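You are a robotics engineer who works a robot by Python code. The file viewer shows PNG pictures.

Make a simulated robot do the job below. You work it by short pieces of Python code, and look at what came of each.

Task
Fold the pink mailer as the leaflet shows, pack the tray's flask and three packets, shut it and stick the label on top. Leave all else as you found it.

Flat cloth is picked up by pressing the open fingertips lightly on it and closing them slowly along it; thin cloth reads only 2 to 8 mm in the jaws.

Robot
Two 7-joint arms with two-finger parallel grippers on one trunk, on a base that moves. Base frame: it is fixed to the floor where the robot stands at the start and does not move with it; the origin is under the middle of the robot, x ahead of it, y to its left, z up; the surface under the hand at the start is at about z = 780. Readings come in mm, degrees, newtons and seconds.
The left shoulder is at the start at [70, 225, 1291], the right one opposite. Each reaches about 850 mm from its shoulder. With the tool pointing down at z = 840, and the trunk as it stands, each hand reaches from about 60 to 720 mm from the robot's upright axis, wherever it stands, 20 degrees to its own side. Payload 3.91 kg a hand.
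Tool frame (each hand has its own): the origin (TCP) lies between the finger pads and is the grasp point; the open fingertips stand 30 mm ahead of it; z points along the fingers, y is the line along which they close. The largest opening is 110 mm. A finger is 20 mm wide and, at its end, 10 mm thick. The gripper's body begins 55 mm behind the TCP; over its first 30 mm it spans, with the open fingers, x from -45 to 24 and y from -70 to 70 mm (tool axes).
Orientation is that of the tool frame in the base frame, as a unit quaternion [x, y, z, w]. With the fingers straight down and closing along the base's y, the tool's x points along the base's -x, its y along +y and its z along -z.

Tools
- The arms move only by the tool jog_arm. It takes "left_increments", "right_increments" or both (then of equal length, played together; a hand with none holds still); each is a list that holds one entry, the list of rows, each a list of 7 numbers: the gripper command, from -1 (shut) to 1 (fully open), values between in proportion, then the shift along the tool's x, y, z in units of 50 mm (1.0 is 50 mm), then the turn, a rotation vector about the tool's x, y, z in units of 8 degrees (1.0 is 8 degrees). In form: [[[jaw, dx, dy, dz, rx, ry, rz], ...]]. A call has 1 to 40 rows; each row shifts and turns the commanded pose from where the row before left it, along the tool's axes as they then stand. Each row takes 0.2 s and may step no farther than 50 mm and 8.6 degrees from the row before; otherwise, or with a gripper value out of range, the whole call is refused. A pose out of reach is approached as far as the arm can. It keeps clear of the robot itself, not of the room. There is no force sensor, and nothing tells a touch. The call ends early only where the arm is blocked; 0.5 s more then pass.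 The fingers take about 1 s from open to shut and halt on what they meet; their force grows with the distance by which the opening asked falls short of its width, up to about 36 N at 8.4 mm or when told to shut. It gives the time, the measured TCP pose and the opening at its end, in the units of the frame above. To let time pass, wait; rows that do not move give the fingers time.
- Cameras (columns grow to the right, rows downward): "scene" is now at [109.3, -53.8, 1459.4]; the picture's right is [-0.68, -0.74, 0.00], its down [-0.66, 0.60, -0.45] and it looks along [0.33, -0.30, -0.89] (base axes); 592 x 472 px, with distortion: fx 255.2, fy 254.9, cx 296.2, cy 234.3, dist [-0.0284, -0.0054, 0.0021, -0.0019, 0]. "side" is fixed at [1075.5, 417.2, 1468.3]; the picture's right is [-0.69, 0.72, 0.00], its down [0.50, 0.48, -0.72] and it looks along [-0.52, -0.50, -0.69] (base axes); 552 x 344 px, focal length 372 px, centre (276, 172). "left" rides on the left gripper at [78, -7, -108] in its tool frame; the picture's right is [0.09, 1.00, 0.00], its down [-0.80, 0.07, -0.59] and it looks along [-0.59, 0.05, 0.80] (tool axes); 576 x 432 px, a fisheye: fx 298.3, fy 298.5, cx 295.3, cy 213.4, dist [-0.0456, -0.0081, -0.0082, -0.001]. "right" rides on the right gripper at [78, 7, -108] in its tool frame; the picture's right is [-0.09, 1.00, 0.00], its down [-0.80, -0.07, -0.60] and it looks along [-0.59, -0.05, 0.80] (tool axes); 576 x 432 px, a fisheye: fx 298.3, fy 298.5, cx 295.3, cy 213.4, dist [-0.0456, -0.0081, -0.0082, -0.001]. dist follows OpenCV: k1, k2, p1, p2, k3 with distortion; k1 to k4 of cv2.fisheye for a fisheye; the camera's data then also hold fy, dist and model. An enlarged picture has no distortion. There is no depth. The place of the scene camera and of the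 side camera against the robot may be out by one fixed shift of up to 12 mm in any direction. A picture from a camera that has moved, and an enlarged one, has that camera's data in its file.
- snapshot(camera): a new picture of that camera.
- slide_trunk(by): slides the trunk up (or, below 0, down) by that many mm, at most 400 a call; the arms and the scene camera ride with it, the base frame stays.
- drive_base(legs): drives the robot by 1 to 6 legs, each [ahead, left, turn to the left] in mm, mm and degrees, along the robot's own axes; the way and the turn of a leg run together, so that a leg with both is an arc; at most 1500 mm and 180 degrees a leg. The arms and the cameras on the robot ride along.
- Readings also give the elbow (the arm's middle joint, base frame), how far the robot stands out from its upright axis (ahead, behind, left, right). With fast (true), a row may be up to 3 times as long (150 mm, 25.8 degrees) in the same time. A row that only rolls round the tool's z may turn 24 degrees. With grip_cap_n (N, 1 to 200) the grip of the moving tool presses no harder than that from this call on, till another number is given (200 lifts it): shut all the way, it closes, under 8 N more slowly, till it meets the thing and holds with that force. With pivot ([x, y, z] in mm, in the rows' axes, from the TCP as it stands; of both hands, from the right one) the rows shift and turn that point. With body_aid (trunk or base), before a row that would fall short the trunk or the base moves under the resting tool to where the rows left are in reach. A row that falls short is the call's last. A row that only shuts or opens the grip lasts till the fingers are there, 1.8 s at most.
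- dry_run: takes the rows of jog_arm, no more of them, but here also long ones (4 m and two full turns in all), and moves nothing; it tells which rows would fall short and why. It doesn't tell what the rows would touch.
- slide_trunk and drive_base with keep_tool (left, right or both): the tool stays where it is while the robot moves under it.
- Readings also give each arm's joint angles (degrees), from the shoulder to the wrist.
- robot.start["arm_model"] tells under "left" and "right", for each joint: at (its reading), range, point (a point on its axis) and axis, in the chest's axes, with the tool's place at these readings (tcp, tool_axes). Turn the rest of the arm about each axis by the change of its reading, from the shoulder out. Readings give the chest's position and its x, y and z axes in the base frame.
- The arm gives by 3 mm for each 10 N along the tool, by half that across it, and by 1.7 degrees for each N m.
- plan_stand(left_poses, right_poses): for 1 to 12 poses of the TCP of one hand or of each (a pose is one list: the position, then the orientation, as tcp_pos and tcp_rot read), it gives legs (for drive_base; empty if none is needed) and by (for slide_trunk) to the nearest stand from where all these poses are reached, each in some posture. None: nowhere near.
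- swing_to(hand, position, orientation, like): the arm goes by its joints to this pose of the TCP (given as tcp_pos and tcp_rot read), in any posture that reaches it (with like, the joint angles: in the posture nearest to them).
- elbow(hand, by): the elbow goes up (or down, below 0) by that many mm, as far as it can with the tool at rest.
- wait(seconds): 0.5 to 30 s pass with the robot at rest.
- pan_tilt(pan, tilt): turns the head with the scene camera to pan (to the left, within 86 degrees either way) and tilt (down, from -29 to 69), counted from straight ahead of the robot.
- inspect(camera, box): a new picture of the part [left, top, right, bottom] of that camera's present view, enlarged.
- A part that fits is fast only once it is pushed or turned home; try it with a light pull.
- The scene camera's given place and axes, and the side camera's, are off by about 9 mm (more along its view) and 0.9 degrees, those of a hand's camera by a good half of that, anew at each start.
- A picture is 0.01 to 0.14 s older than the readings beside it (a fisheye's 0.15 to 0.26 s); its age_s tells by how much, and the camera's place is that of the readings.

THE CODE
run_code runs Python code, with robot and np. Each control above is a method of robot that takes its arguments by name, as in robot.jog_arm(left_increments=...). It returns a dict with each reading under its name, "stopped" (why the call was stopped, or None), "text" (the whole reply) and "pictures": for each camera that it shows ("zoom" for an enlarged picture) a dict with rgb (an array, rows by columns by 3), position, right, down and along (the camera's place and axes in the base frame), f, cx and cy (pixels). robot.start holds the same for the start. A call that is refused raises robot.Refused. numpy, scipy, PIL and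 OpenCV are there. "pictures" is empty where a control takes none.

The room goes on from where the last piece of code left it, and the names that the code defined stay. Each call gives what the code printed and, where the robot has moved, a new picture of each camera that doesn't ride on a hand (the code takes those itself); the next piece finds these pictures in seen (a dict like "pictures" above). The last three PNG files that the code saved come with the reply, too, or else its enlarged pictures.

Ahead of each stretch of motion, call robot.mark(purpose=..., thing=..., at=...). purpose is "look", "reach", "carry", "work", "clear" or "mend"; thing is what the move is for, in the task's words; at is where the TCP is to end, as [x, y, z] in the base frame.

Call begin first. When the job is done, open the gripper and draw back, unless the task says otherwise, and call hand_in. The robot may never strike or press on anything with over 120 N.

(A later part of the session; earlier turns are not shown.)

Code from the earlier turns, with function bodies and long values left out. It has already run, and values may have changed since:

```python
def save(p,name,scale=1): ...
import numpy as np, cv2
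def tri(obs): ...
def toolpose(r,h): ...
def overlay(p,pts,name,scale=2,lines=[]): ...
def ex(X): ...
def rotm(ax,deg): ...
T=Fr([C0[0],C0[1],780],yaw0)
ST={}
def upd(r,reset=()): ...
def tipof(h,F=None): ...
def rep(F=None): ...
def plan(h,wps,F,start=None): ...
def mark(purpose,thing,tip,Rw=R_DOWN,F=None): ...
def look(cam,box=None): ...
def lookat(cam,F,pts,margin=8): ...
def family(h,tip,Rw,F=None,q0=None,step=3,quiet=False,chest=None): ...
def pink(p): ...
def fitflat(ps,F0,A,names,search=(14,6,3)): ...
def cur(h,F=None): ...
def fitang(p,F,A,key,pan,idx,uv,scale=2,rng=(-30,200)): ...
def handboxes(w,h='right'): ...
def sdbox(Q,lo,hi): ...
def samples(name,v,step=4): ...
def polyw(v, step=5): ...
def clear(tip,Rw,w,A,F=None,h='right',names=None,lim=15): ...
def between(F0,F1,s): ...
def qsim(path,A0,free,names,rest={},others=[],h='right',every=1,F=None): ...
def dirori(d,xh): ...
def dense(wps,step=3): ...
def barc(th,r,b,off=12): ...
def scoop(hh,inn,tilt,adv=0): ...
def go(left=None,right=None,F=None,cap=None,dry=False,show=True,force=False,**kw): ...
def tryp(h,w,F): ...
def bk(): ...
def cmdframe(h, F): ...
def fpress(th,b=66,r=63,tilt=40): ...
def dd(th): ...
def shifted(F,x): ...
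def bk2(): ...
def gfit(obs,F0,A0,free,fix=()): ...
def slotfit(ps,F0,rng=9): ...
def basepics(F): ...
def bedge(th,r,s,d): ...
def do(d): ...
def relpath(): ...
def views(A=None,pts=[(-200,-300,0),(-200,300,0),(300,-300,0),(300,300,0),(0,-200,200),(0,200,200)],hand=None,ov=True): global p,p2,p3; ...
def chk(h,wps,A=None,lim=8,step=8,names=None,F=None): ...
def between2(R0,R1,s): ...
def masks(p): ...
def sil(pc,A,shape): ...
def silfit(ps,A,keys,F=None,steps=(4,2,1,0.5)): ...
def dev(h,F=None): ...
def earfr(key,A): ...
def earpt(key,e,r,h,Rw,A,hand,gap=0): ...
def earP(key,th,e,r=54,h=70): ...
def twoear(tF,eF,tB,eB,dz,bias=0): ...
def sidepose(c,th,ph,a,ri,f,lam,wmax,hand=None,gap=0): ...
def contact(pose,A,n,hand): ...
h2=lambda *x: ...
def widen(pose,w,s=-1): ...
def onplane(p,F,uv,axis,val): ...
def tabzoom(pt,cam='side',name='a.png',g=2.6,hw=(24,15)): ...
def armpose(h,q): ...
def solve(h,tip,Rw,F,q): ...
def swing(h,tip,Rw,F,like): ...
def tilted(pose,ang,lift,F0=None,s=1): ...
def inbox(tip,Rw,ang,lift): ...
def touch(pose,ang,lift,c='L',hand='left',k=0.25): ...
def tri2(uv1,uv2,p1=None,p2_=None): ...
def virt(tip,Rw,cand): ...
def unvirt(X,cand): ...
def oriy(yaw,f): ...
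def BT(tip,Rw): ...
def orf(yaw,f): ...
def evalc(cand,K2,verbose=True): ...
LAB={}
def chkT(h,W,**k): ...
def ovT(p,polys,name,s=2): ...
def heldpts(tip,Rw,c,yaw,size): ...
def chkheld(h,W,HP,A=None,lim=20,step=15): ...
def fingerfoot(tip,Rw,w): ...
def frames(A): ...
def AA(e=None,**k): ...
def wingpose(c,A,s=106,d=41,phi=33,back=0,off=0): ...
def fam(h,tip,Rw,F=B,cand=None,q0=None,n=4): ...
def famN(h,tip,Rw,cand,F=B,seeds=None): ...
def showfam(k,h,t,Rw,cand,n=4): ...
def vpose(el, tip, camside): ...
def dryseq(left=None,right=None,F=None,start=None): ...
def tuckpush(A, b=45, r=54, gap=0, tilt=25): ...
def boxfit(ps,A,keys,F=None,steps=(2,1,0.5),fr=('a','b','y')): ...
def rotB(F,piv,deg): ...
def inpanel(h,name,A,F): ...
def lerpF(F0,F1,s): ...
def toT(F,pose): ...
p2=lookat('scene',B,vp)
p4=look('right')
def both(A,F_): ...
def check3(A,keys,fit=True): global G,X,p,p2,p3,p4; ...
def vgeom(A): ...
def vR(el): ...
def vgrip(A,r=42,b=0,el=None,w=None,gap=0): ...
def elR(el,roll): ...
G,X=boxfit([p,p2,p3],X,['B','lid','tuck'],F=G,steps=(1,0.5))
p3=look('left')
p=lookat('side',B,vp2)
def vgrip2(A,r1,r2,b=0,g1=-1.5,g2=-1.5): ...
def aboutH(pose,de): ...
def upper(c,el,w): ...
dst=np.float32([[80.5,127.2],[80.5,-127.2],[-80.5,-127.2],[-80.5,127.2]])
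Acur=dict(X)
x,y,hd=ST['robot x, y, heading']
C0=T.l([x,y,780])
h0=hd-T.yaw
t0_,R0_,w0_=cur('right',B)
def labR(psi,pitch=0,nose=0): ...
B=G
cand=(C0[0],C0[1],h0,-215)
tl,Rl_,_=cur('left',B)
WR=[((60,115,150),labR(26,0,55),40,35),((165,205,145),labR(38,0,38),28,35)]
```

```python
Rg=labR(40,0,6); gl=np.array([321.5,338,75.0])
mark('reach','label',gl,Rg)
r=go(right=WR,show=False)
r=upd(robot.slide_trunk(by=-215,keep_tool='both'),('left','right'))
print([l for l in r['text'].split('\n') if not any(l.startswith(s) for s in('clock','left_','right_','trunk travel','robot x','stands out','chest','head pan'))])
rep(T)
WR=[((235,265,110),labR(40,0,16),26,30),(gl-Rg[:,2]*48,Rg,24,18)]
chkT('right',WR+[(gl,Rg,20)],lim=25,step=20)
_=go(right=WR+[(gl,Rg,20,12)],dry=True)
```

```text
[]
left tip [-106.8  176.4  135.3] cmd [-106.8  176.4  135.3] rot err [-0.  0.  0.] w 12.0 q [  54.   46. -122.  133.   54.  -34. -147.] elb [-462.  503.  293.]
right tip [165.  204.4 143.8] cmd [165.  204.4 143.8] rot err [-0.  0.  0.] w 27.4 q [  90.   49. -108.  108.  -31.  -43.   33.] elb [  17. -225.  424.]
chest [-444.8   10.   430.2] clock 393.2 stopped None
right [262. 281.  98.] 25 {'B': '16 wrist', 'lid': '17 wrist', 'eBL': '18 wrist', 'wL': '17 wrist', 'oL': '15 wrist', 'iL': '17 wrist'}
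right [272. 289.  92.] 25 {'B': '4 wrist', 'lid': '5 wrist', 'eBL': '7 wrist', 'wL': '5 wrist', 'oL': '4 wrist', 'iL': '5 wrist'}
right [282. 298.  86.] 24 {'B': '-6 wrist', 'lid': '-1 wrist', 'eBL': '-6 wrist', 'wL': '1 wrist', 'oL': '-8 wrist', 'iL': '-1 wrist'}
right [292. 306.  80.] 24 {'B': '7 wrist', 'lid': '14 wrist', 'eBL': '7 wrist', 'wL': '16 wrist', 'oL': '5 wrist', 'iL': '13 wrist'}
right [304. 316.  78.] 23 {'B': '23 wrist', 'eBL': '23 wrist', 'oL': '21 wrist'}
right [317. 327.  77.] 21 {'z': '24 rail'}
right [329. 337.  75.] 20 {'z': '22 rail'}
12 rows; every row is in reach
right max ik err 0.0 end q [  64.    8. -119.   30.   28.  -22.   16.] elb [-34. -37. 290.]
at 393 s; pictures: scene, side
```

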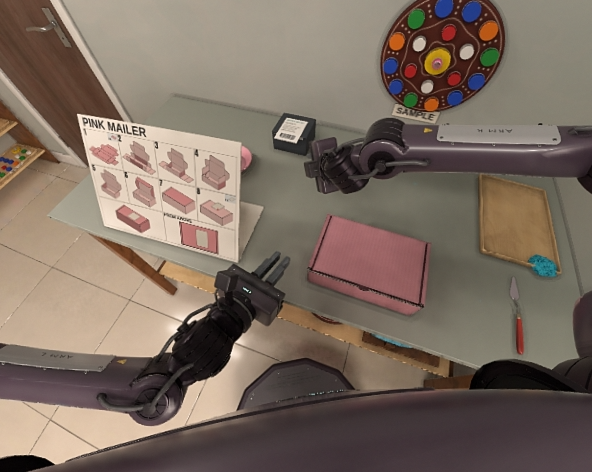

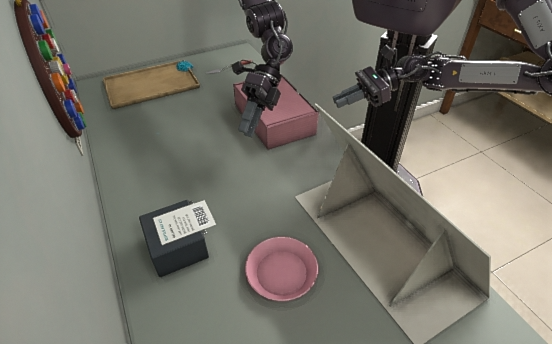

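```python
Rg=labR(35,0,6); gl=np.array([322.0,339,75.0]); Rg12=labR(35,0,13)
WR=[((240,275,112),labR(36,0,24),26,30),(gl-Rg[:,2]*36*np.array([1,1,0.5]),Rg12,24,18)]
chkT('right',WR+[(gl,Rg,20)],lim=30,step=15)
_=go(right=WR+[(gl,Rg,20,12)],dry=True)
r=go(right=WR)
p3=look('right'); LP=np.array([LAB[k] for k in('NL','NR','FR','FL')])
ovT(p3,[LP],'c.png',2)
lp2=[(250,270,40),(250,400,40),(430,270,40),(430,400,40),(250,270,130),(430,400,110)]
L1=lookat('side',T,lp2,2); L2=lookat('scene',T,lp2,2); ovT(L1,[LP],'a.png',2); ovT(L2,[LP],'b.png',2)
```

```text
right [291. 310.  83.] 24 {'B': '23 wrist', 'lid': '24 wrist', 'eBL': '25 wrist', 'wL': '25 wrist', 'oL': '22 wrist', 'iL': '25 wrist'}
right [300. 317.  77.] 24 {'B': '19 wrist', 'lid': '23 wrist', 'eBL': '20 wrist', 'wL': '25 wrist', 'oL': '17 wrist', 'iL': '24 wrist'}
right [310. 324.  76.] 23 {'B': '29 wrist', 'eBL': '29 wrist', 'oL': '27 wrist'}
right [319. 331.  76.] 21 {'z': '27 rail'}
right [329. 338.  75.] 20 {'z': '22 rail'}
12 rows; every row is in reach
right max ik err 0.0 end q [  65.    6. -123.   30.   25.  -29.   20.] elb [-36. -25. 295.]
left tip [-107.   176.8  134.9] cmd [-106.8  176.4  135.3] rot err [-0.1 -0.2  0.1] w 12.0 q [  54.   46. -122.  133.   54.  -34. -148.] elb [-462.  503.  293.]
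right tip [292.2 319.7  79. ] cmd [292.7 318.5  76.9] rot err [ 0.3  0.2 -0.1] w 24.7 q [  74.   18. -123.   56.   19.  -37.   18.] elb [ -0. -77. 337.]
chest [-444.9    9.8  430.4] clock 396.5 stopped None
at 397 s; pictures: scene, side, c.png, a.png, b.png
```

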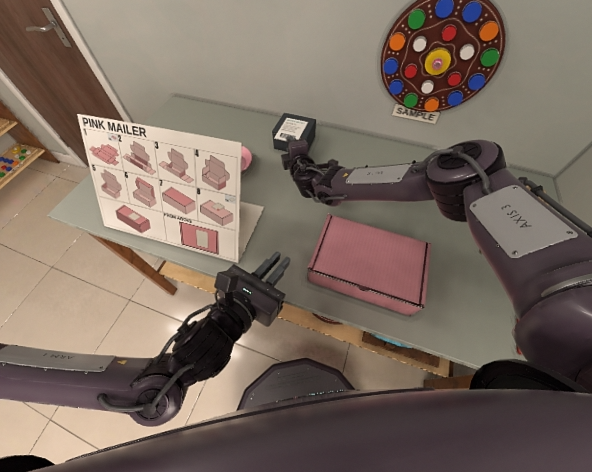

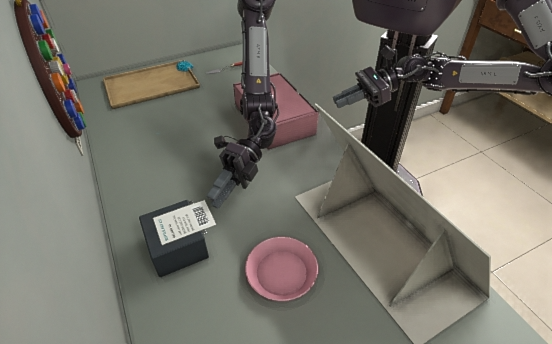

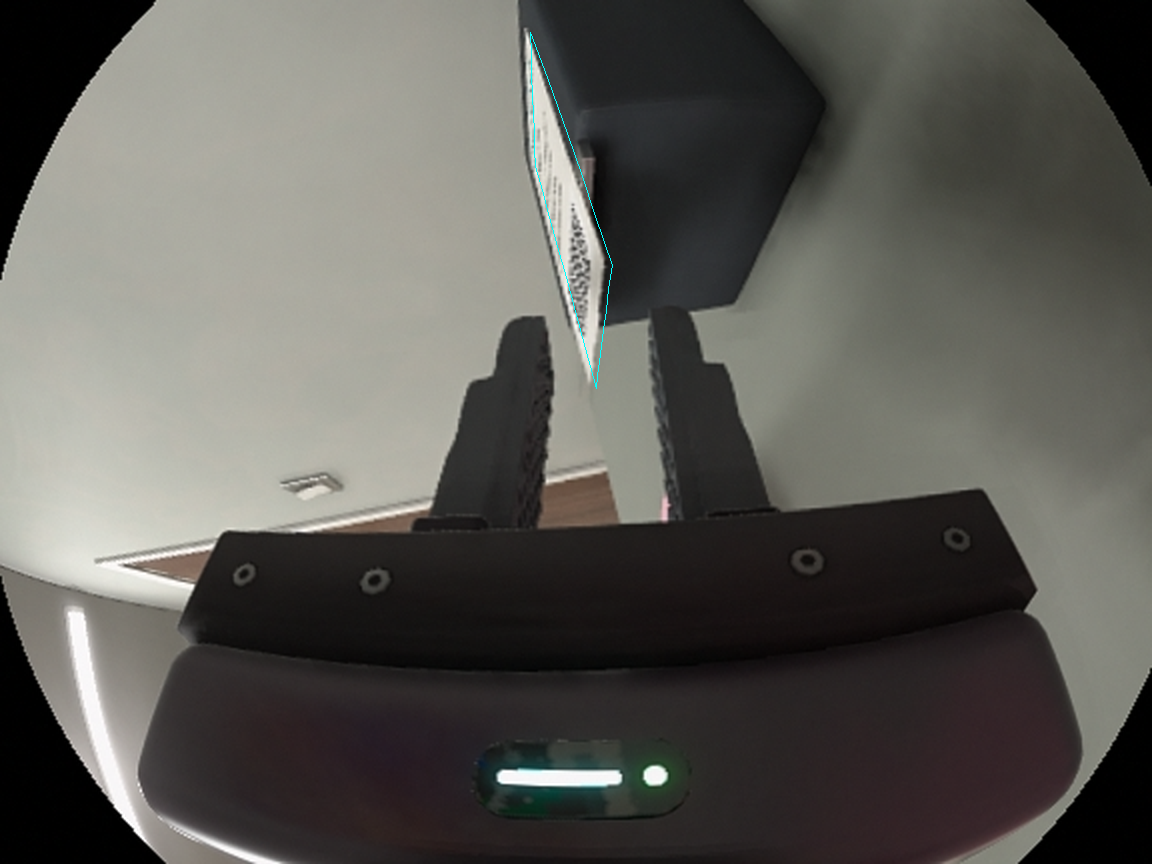

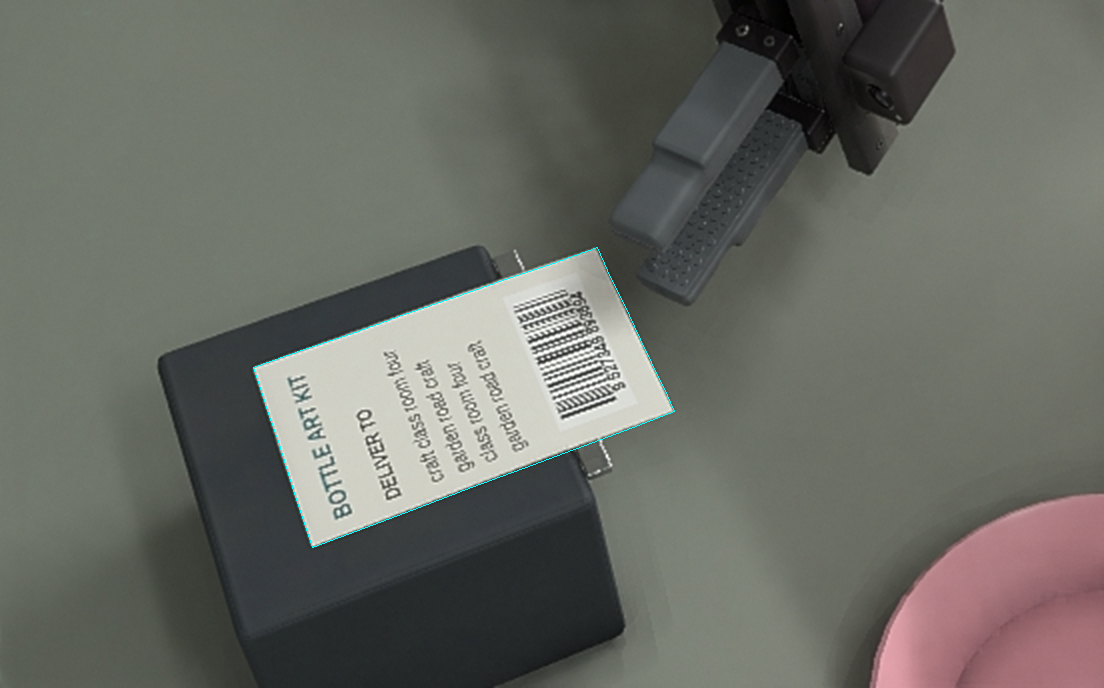

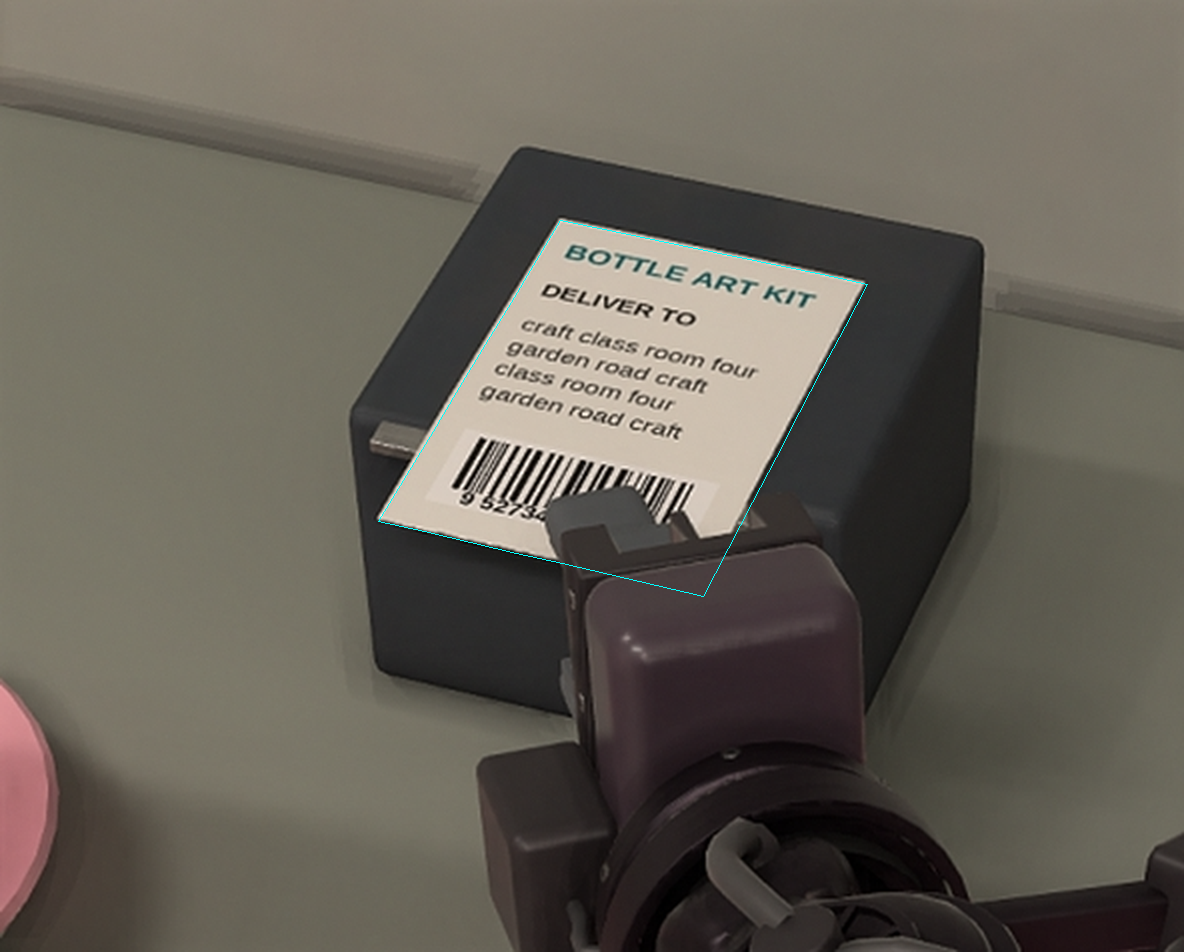

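```python
Rg=labR(35,0,5); gl=np.array([322.0,339,75.0])
r=go(right=[(gl-Rg[:,2]*14,labR(35,0,7),18,11),(gl,Rg,14,7)],cap=12)
p3=look('right'); ovT(p3,[LP],'c.png',2)
pz=look('right',[230,90,370,230]); save(pz,'b.png',1.5)
L1=lookat('side',T,lp2,2); ovT(L1,[LP],'a.png',2)
```

```text
left tip [-107.2  176.8  134.9] cmd [-106.8  176.4  135.3] rot err [-0.1 -0.2  0.1] w 12.0 q [  54.   46. -122.  133.   54.  -34. -148.] elb [-459.  500.  293.]
right tip [321.2 340.9  75.4] cmd [322. 339.  75.] rot err [ 0.3  0.2 -0. ] w 13.8 q [  65.    5. -125.   28.   26.  -30.   22.] elb [-45. -21. 293.]
chest [-445.    10.1  430.4] clock 397.8 stopped None
at 398 s; pictures: scene, side, c.png, b.png, a.png
```

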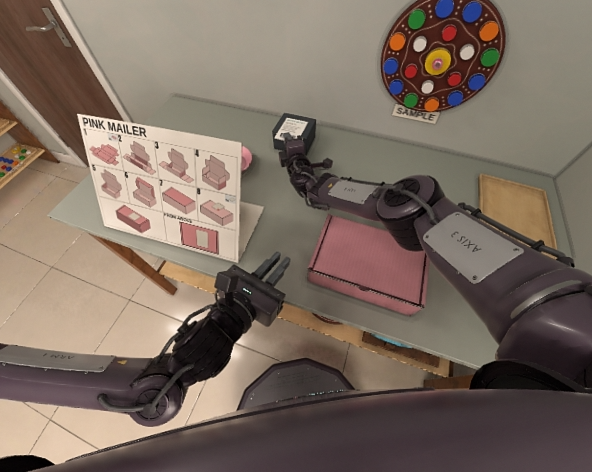

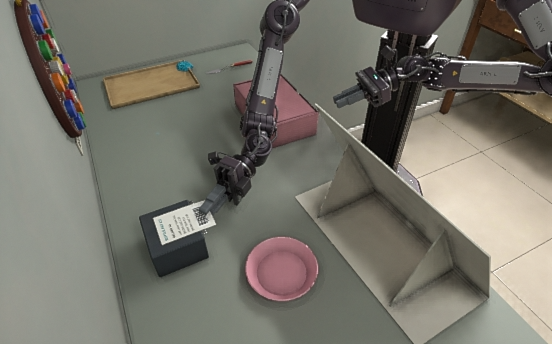

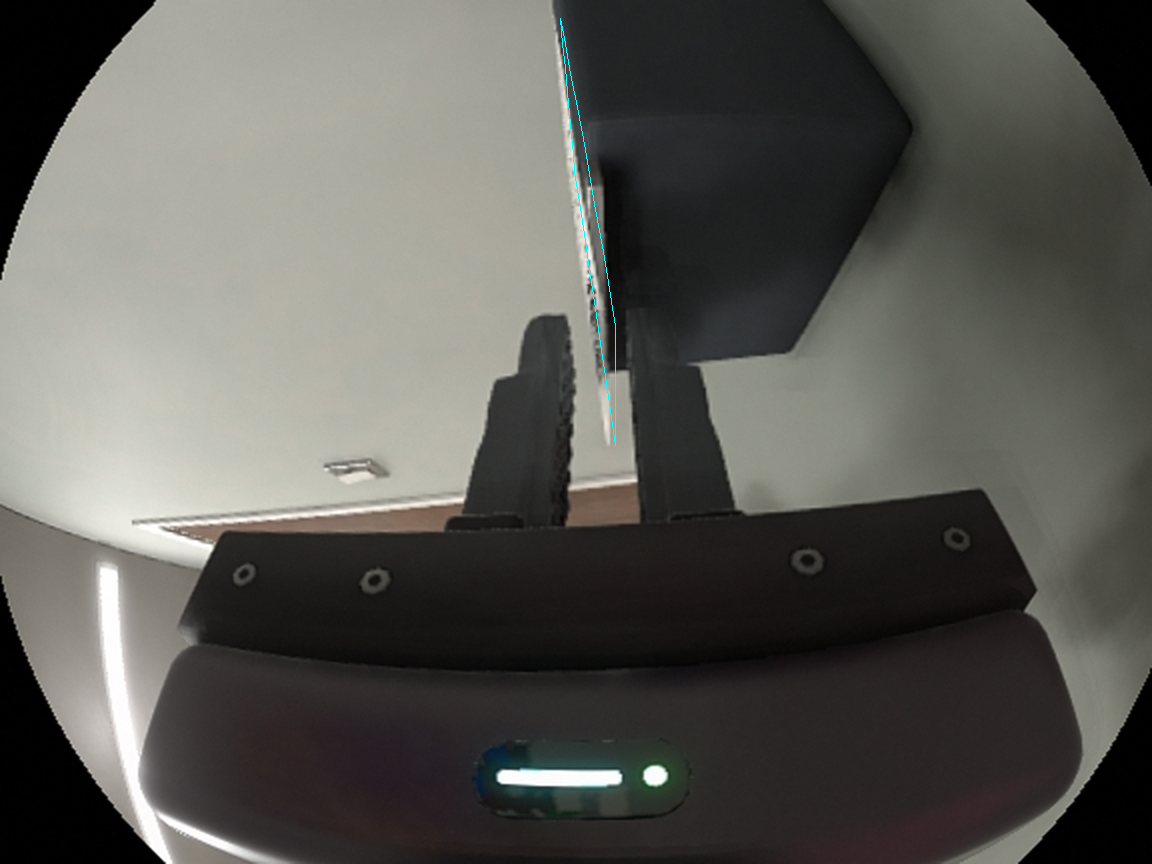

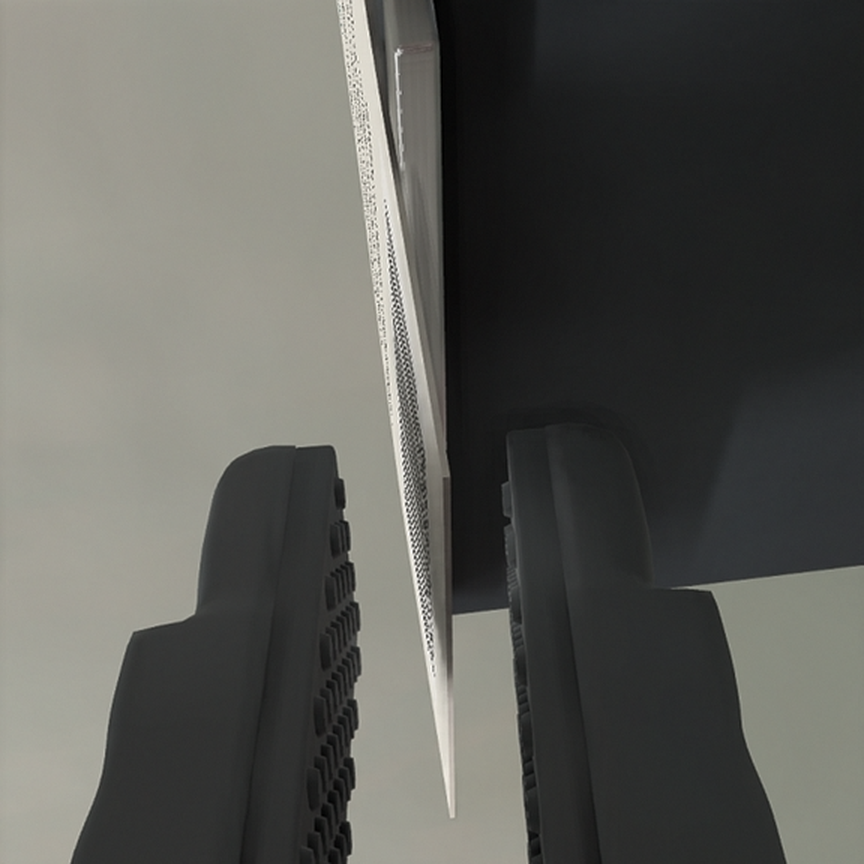

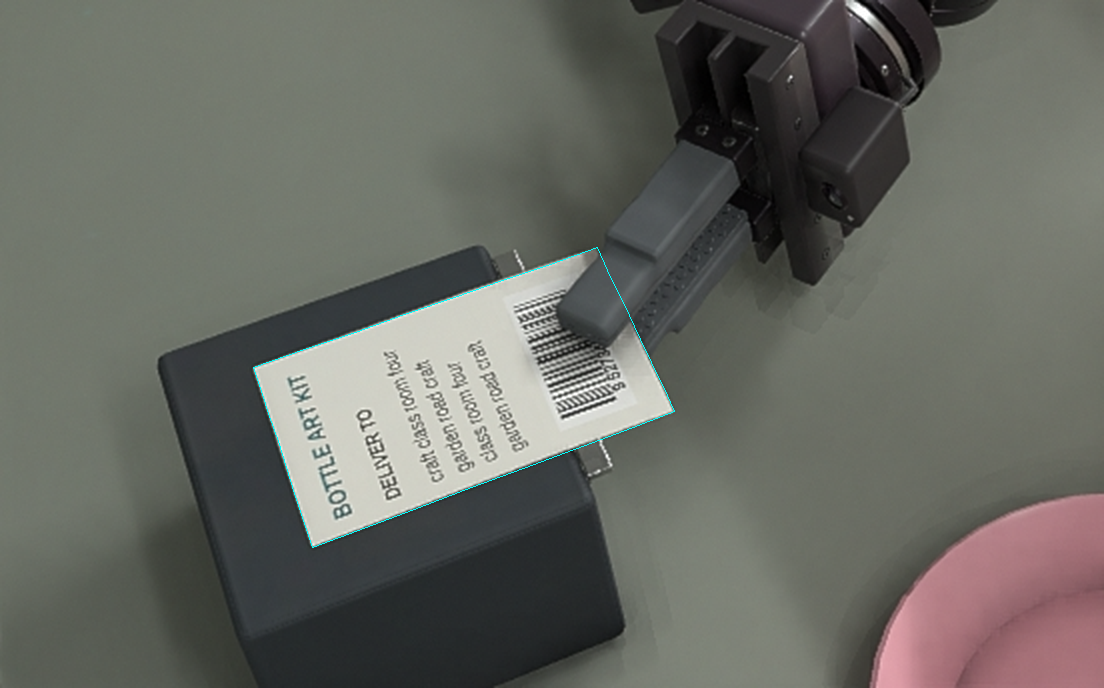

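```python
r=go(right=[(gl,Rg,0,-1)],cap=18)
p3=look('right'); ovT(p3,[LP],'c.png',2)
pz=look('right',[230,0,370,230]); save(pz,'b.png',1.5)
L1=lookat('side',T,lp2,2); ovT(L1,[LP],'a.png',2)
```

```text
left tip [-107.2  175.4  136.1] cmd [-106.8  176.4  135.3] rot err [-0.1 -0.2  0.1] w 12.0 q [  54.   46. -122.  133.   54.  -34. -148.] elb [-457.  502.  291.]
right tip [324.  341.   77.9] cmd [322. 339.  75.] rot err [ 0.4 -0.4 -0. ] w 0.0 q [  64.    4. -125.   26.   26.  -29.   23.] elb [-44. -19. 292.]
chest [-445.4   10.6  430. ] clock 399.3 stopped None
at 399 s; pictures: scene, side, c.png, b.png, a.png
```

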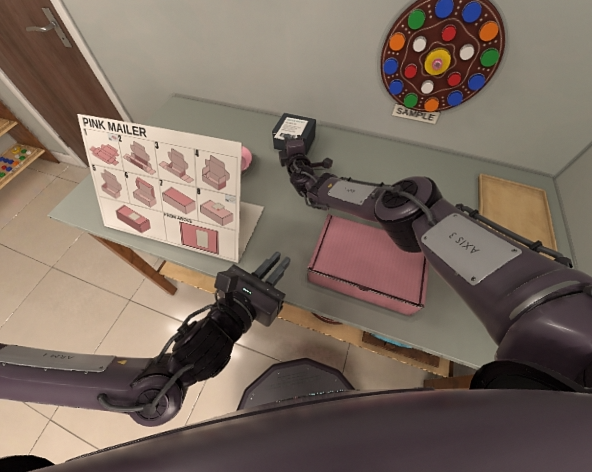

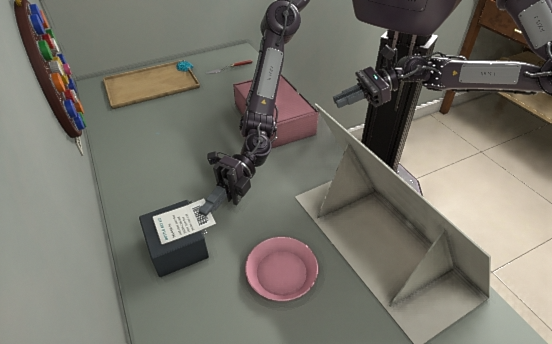

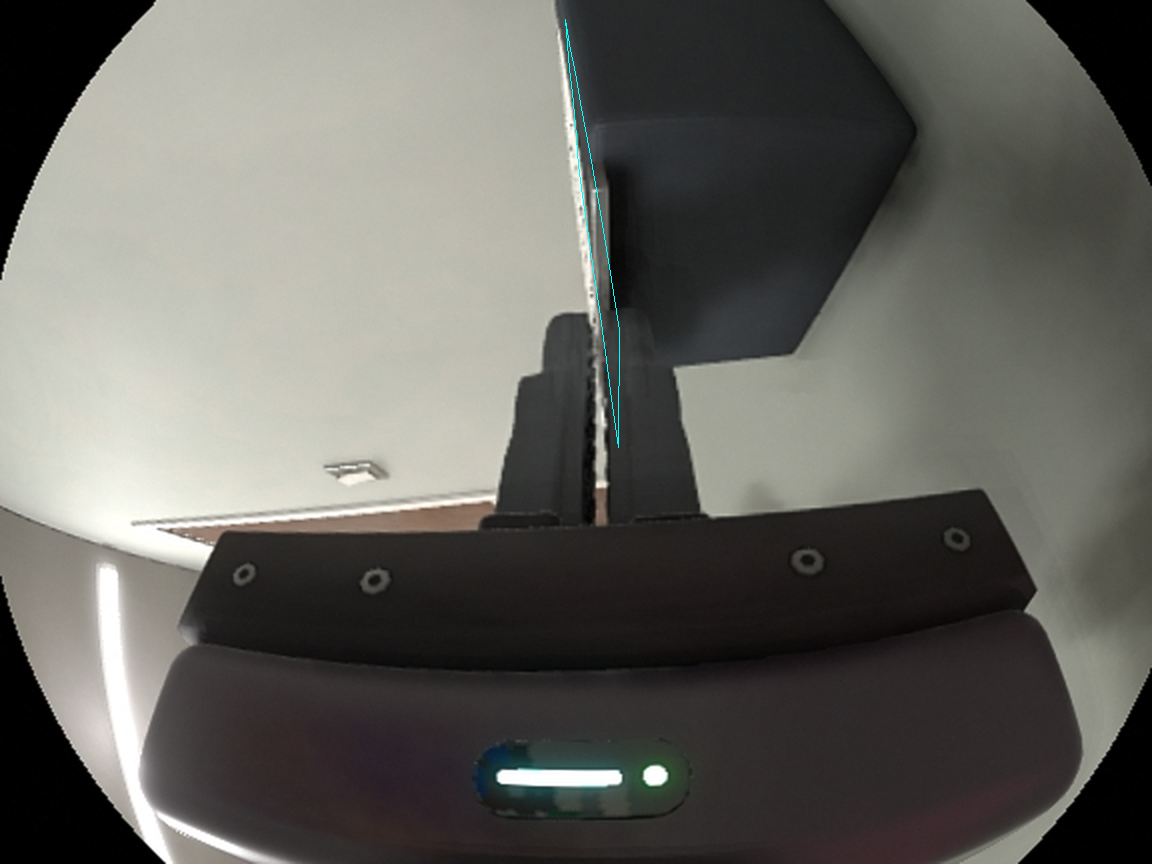

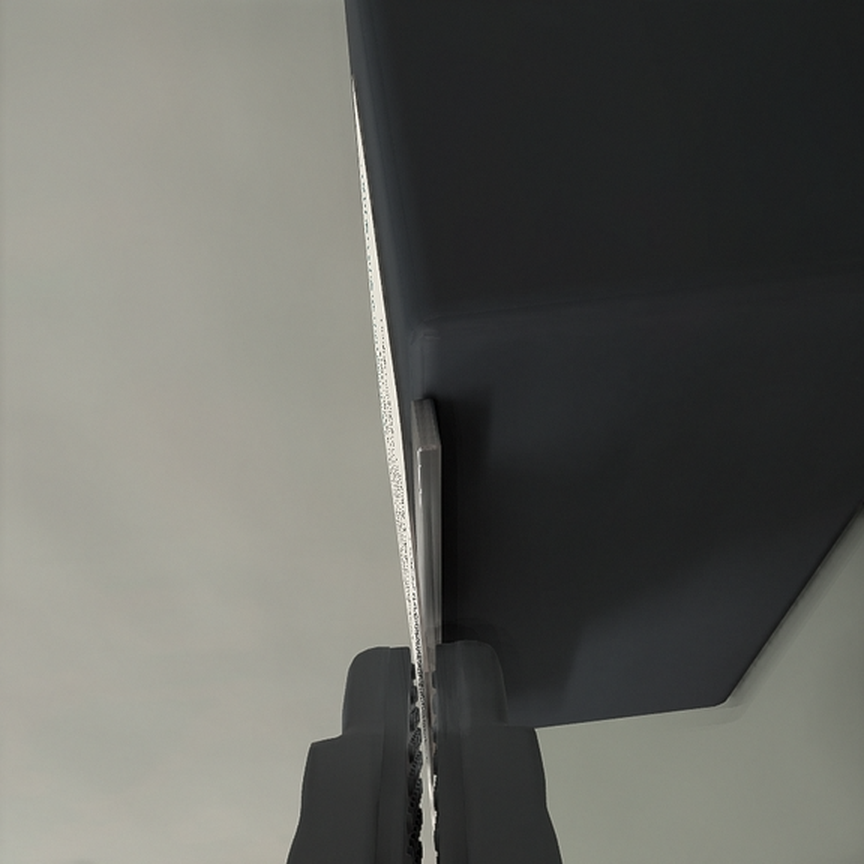

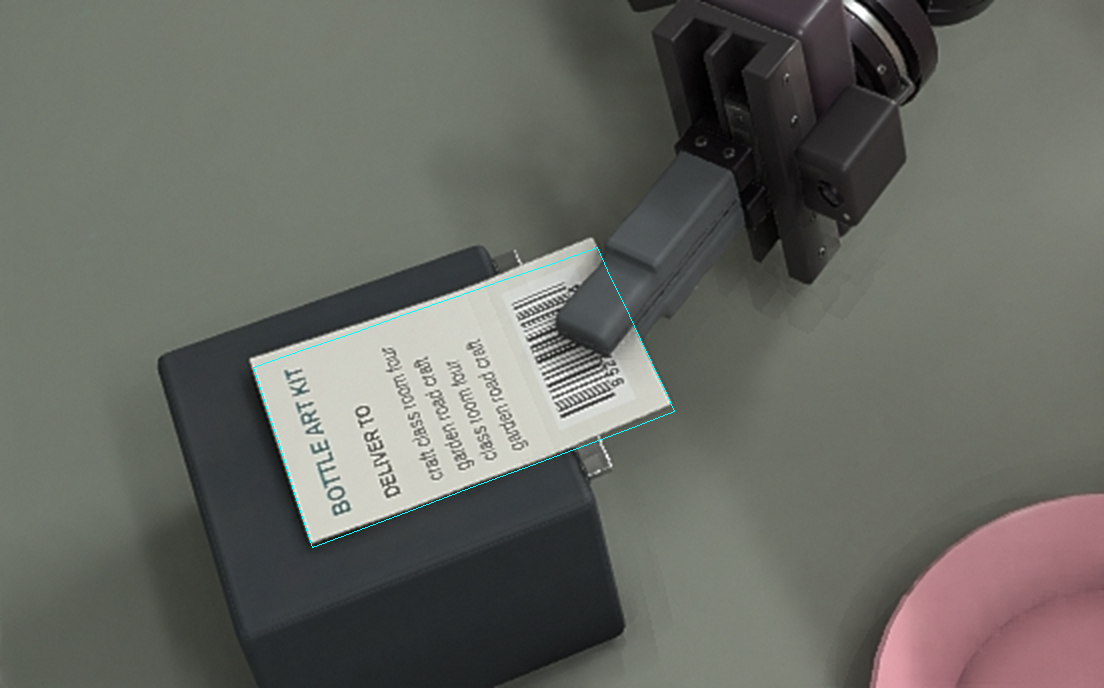

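```python
mark('carry','label',*BT((-42,-20,97),labR(38,9)))
r=go(right=[(gl+[-4,-2,14],Rg,0,7),(gl+[-22,-14,55],labR(35,2,3),0,16)],cap=18)
lp3=[(250,260,80),(250,400,80),(430,260,80),(430,400,80),(250,260,170),(430,400,150)]
p3=look('right'); save(p3,'c.png',2)
L1=lookat('side',T,lp3,2); L2=lookat('scene',T,lp3,2); save(L1,'a.png',2); save(L2,'b.png',2)
```

```text
left tip [-106.6  175.4  135.8] cmd [-106.8  176.4  135.3] rot err [-0.1 -0.2  0.1] w 12.0 q [  54.   46. -122.  133.   54.  -34. -148.] elb [-457.  502.  291.]
right tip [300.8 323.7 132.2] cmd [300. 325. 130.] rot err [ 0.1  0.  -0.1] w 0.3 q [  75.   18. -123.   57.   28.  -40.   14.] elb [  4. -74. 345.]
chest [-444.9   10.6  429.9] clock 400.9 stopped None
at 401 s; pictures: scene, side, c.png, a.png, b.png
```

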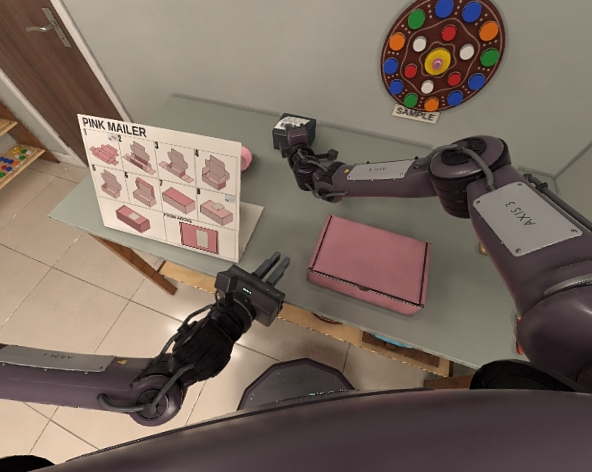

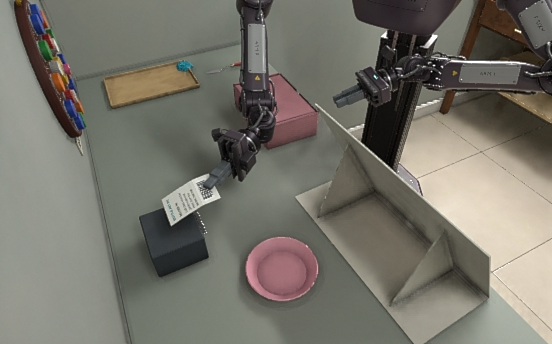

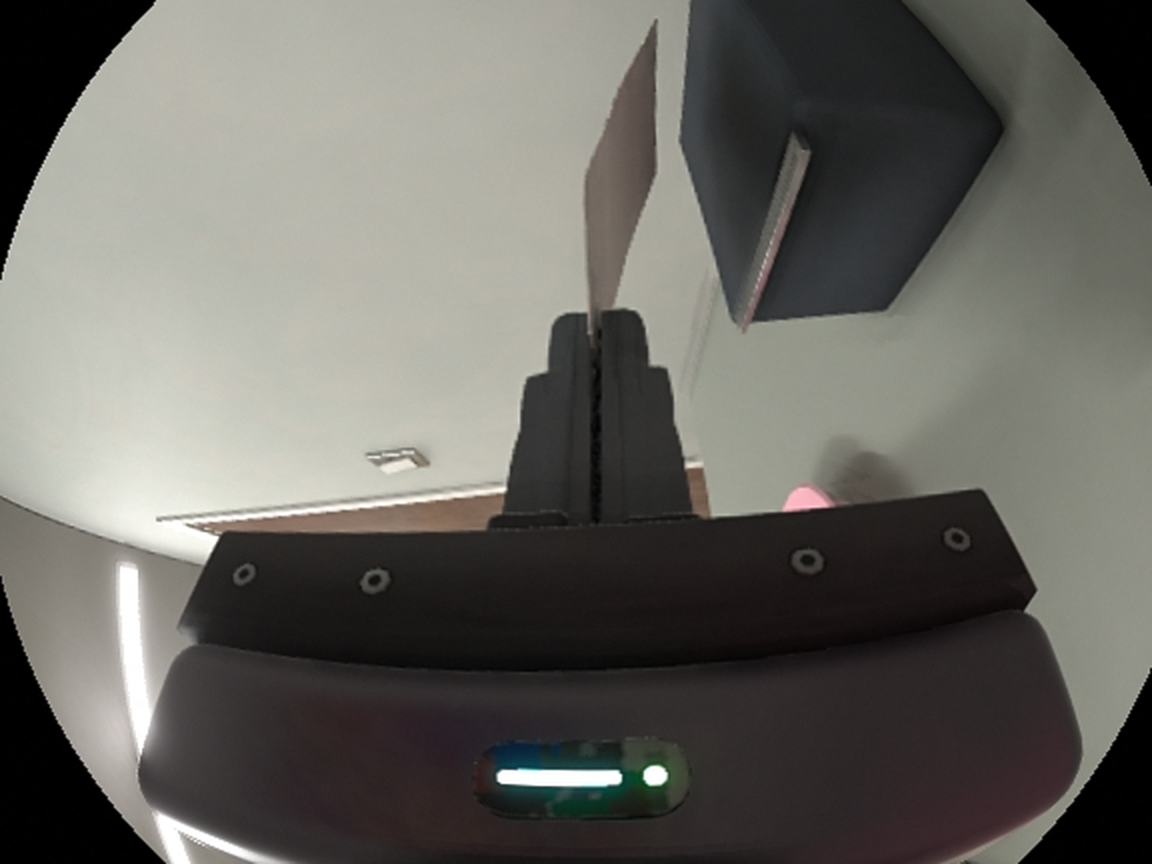

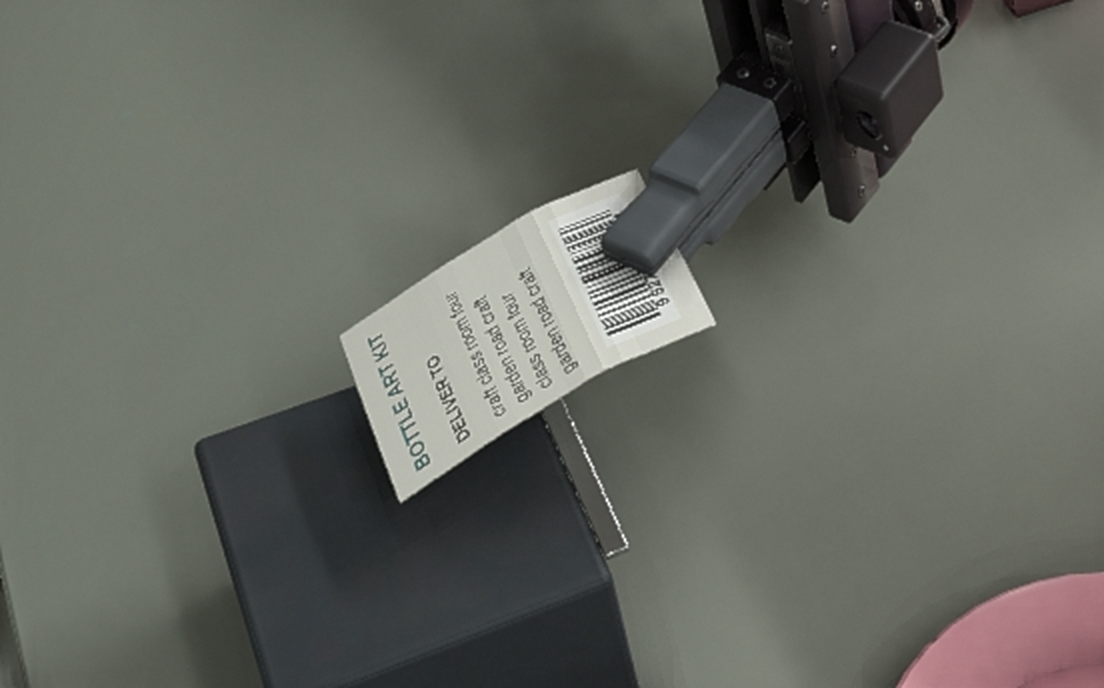

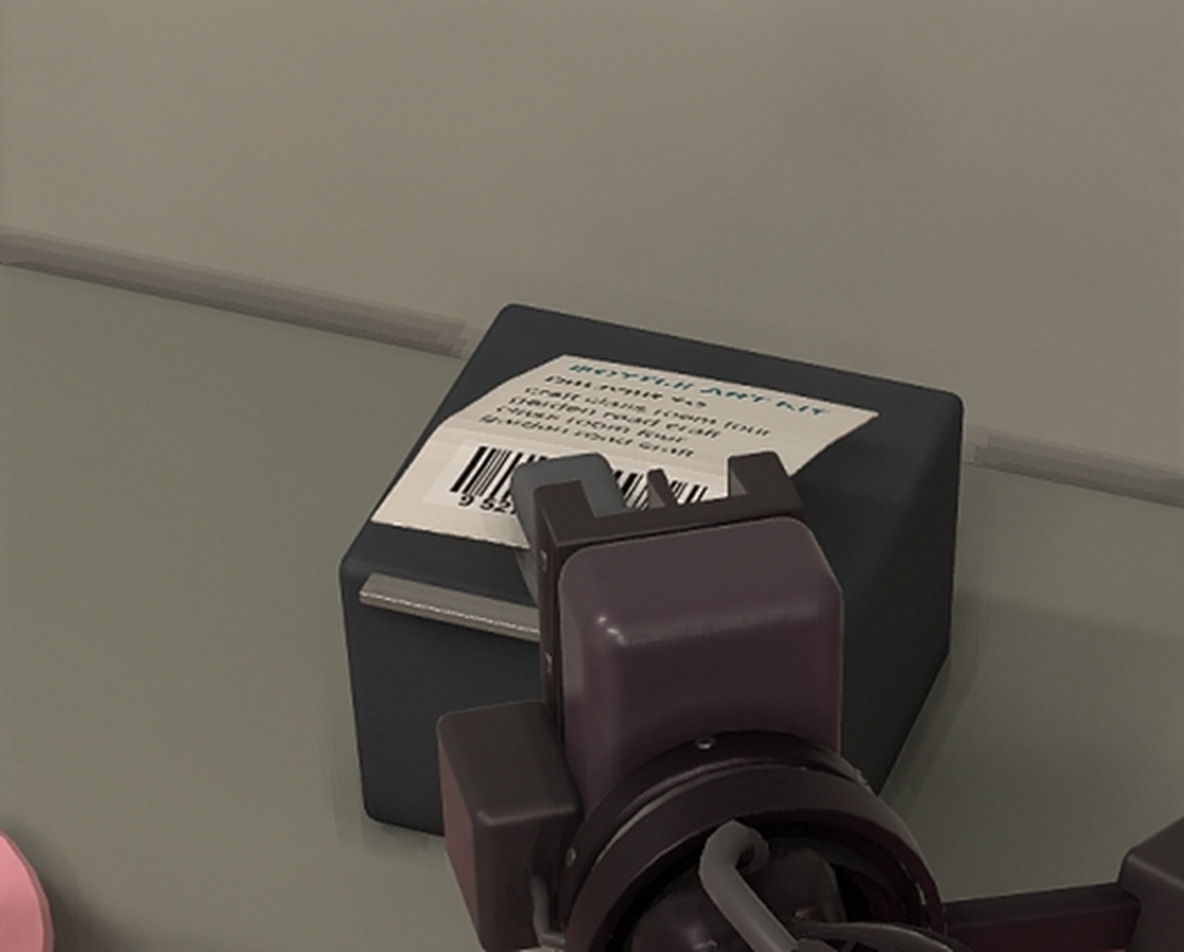

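```python
Pt,Rt=toolpose(ST,'right'); tipW=Pt+30*Rt[:,2]
LT={}
for k,obs in [('FL',[(L1,(401,502)),(L2,(564,354)),(p3,(657,168))]),('FR',[(L1,(341,336)),(L2,(879,412)),(p3,(657,20))]),('NL',[(L1,(716,324)),(L2,(371,521))]),('NR',[(L1,(637,169)),(p3,(589,345))]),('H1R',[(L1,(530,211)),(p3,(585,175))]),('H1L',[(L1,(607,369)),(L2,(441,421))])]:
    Xp,e=tri([(q,h2(*u)) for q,u in obs]); LT[k]=Rt.T@(Xp-tipW); print(k,T.l(Xp).round(1),e,LT[k].round(1))
print(tipof('right',T))
```

```text
FL [394.3 361.  100.4] [1.1, 1.7, 1.9] [ 23.4  23.2 100.2]
FR [393.8 285.5 102.6] [0.7, 1.2, 1.5] [85.1 23.3 56.6]
NL [284.6 361.9 132.1] [0.3, 0.3] [-40.6   0.3   8.6]
NR [284.6 287.2 135.8] [1.3, 1.3] [ 20.5  -1.3 -34.4]
H1R [323.7 284.1 130.9] [0.5, 0.5] [45.6  0.6 -3.8]
H1L [322.2 362.2 130.4] [0.6, 0.6] [-19.4  -1.   39.6]
[300.8 323.7 132.2]
at 401 s; pictures: none, as the robot has not moved
```

```python
Acur=AA(-0.5,wL=88.5,wR=88.5,tuck=88)
Rpl=labR(35,15); hov=np.array([-30.,-21,135])
Rprs=orf(-25,24)
WR=[((215,255,175),labR(35,10,6),0,35),((40,60,180),labR(35,14,6),0,40),BT((-32,-15,172),labR(35,15,2))+(0,30),BT(hov,Rpl)+(0,14)]
chkT('right',WR+[BT((-38,-21,93),Rpl)+(0,)],lim=22,step=20)
tl,Rl_,wl_=cur('left',T)
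nR=len(plan('right',WR,T)); print(nR)
WL=[(tl,Rl_,wl_,-7),((-60,165,160),between2(Rl_,Rprs,0.55),30,-5),BT((0,140,150),Rprs)+(38,-4)]
_=go(left=WL,right=WR,dry=True)
print(dryseq(right=[(B.l(T.w(np.array(w[0],float))),B.R.T@T.R@w[1]) for w in WR]+[((-38,-21,93),Rpl),((-70,-45,100),Rpl)]))
print(dryseq(left=[(B.l(T.w(np.array(w[0],float))),B.R.T@T.R@w[1]) for w in WL[1:]]+[((38,-20,120),Rprs),((38,-20,78),Rprs),((0,-20,95),Rprs),((-38,-20,78),Rprs)]))
```

```text
right [-30. -21. 135.] 0 {'F': '22 rail'}
right [-33. -21. 121.] 0 {'F': '20 rail'}
right [-35. -21. 107.] 0 {'F': '19 rail', 'lid': '17 tip+'}
right [-38. -21.  93.] 0 {'F': '9 fin+', 'lid': '3 tip+', 'tuck': '8 fin+'}
18
18 rows; right hand would fall short: row 13, 14, 15 (row 13: joint 3, 4, 5 at its end (1 is at the shoulder); short by 28.0 mm and 1.0 degrees; another posture of the arm reaches the last pose; with body_aid the robot looks for a place from which the rows are in reach)
left max ik err 0.0 end q [ 86.  14. -87. 101. -71. -16. -61.] elb [-275.  435.  411.]
right max ik err 36.3 end q [-13.  74. -81. 140.  80.  -4. -57.] elb [-148. -402.  333.]
right hand would fall short: row 3 (row 3: joint 3, 4, 5 at its end (1 is at the shoulder); short by 81.0 mm and 2.0 degrees; another posture of the arm reaches the last pose; with body_aid the robot looks for a place from which the rows are in reach)
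left hand would fall short: row 3, 4, 5, 6 (row 3: the arm would meet the other arm; short by 77.0 mm and 0.0 degrees; another posture of the arm reaches the last pose; with body_aid the robot looks for a place from which the rows are in reach)
at 401 s; pictures: scene, side
```

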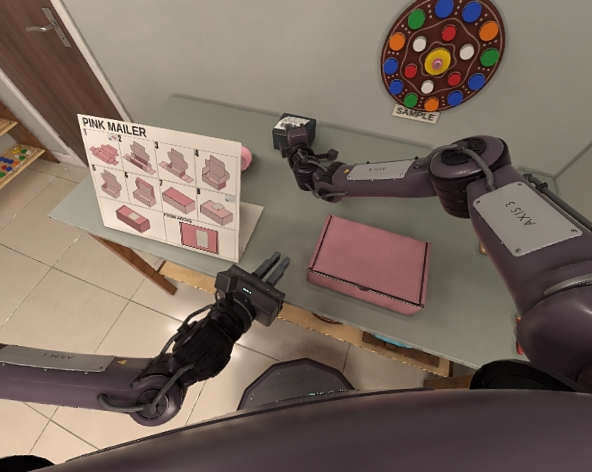

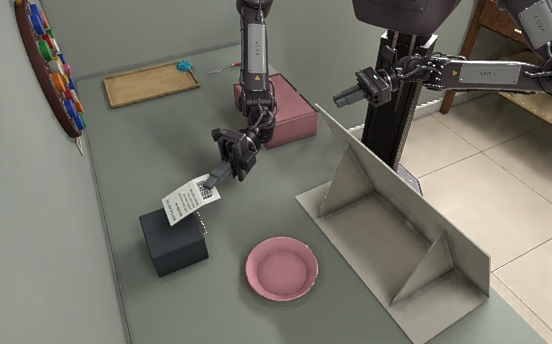

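```python
def shiftW(W,dz): return [(np.array(w[0],float)+[0,0,dz],)+tuple(w[1:]) for w in W]
for up in(60,90):
    WR=[((200,240,185),labR(35,8,3),0,38),((40,60,170),labR(35,13,2),0,40),BT((-30,-15,155),labR(35,15,0))+(0,28),BT(hov,Rpl)+(0,10)]
    WL=[(tl+[0,0,up],Rl_,wl_,-5),((-60,165,175),between2(Rl_,Rprs,0.55),30,-5),BT((0,140,150),Rprs)+(38,-4)]
    _=go(left=shiftW(WL,-up),right=shiftW(WR,-up),dry=True)
    toB=lambda W:[(B.l(T.w(np.array(w[0],float))),B.R.T@T.R@w[1]) for w in W]
    SRr=toB(WR)+[((-38,-21,93),Rpl)]*4+[((-75,-50,100),Rpl),((-110,-130,130),Rpl),((-110,-130,130),Rpl)]
    SLl=toB(WL[:1]+WL)+[((38,-20,120),Rprs),((38,-20,78),Rprs),((38,-20,78),Rprs),((38,-20,78),Rprs),((38,-20,78),Rprs),((0,-20,78),Rprs),((-38,-20,78),Rprs)]
    print(up,dryseq(left=shiftW(SLl,-up),right=shiftW(SRr,-up)))
```

```text
18 rows; every row is in reach
left max ik err 0.0 end q [ 78.  14. -89.  98. -67. -23. -68.] elb [-281.  433.  366.]
right max ik err 0.1 end q [-11.  67. -82. 127.  79.  -3. -51.] elb [-158. -390.  298.]
60 every row is in reach
18 rows; every row is in reach
left max ik err 0.0 end q [ 74.  14. -91.  96. -63. -25. -72.] elb [-285.  430.  347.]
right max ik err 0.0 end q [ -4.  64. -89. 120.  81.  -4. -48.] elb [-153. -377.  280.]
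90 every row is in reach
at 401 s; pictures: scene, side
```

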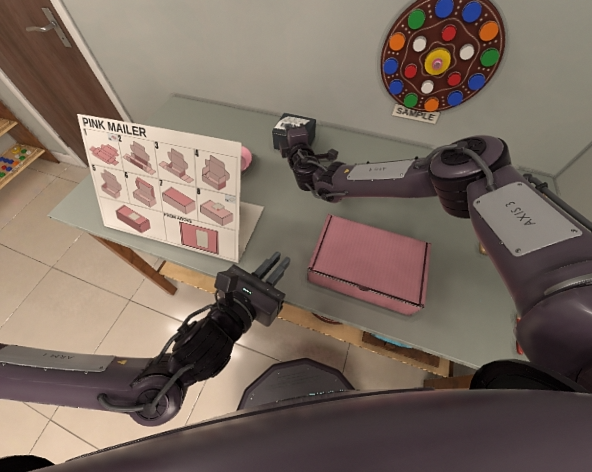

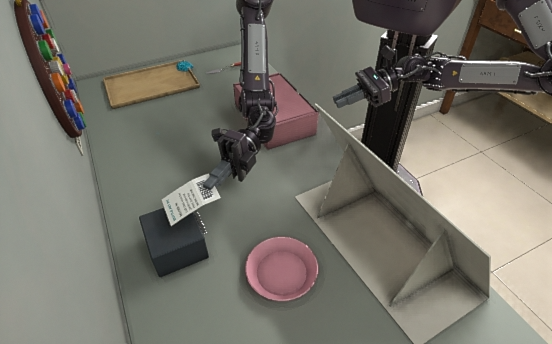

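```python
r=upd(robot.slide_trunk(by=60),('left','right'))
tl,Rl_,wl_=cur('left',T); hov=np.array([-30.,-21,142])
WR=[((200,240,185),labR(35,8,3),0,36),((40,60,172),labR(35,13,2),0,36),BT((-26,-12,158),labR(35,15,0))+(0,24),BT(hov,Rpl)+(0,9)]
WL=[(tl,Rl_,wl_,-5),((-70,165,180),between2(Rl_,Rprs,0.55),30,-7),BT((-5,140,150),Rprs)+(38,-6)]
chkT('right',WR,lim=20,step=20)
r=go(left=WL,right=WR,cap=18)
print(tipof('right',B))
lp4=[(-90,-130,60),(-90,130,60),(90,-130,60),(90,130,60),(-60,-80,170)]
def labviews():
    global p,p2,p3,p4
    p=lookat('side',B,lp4,3); p2=lookat('scene',B,lp4,3); p3=look('left'); p4=look('right')
    tgt=np.array([[57.5,18,80],[57.5,-59,80],[-57.5,-59,80],[-57.5,18,80],[57.5,18,80]],float); rim=np.array([[80.5,127,80],[80.5,-127,80],[-80.5,-127,80],[-80.5,127,80],[80.5,127,80]],float)
    overlay(B.cam(p),[],'a.png',2,[tgt,rim]); overlay(B.cam(p2),[],'b.png',2,[tgt,rim]); overlay(B.cam(p4),[],'c.png',2,[tgt,rim])
labviews()
```

```text
left tip [-16.  139.7 152.2] cmd [-13.1 142.5 150. ] rot err [0.  0.1 0.1] w 38.5 q [ 79.  14. -91. 100. -66. -22. -66.] elb [-280.  434.  436.]
right tip [-38.9 -21.3 141.6] cmd [-38.8 -18.4 142. ] rot err [ 0.1 -0.   0.5] w 0.3 q [ -0.  69. -95. 128.  83.  -4. -51.] elb [-137. -386.  362.]
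chest [-445.8    8.4  486.8] clock 406.4 stopped None
[-30.1 -23.8 141.6]
at 406 s; pictures: scene, side, a.png, b.png, c.png
```

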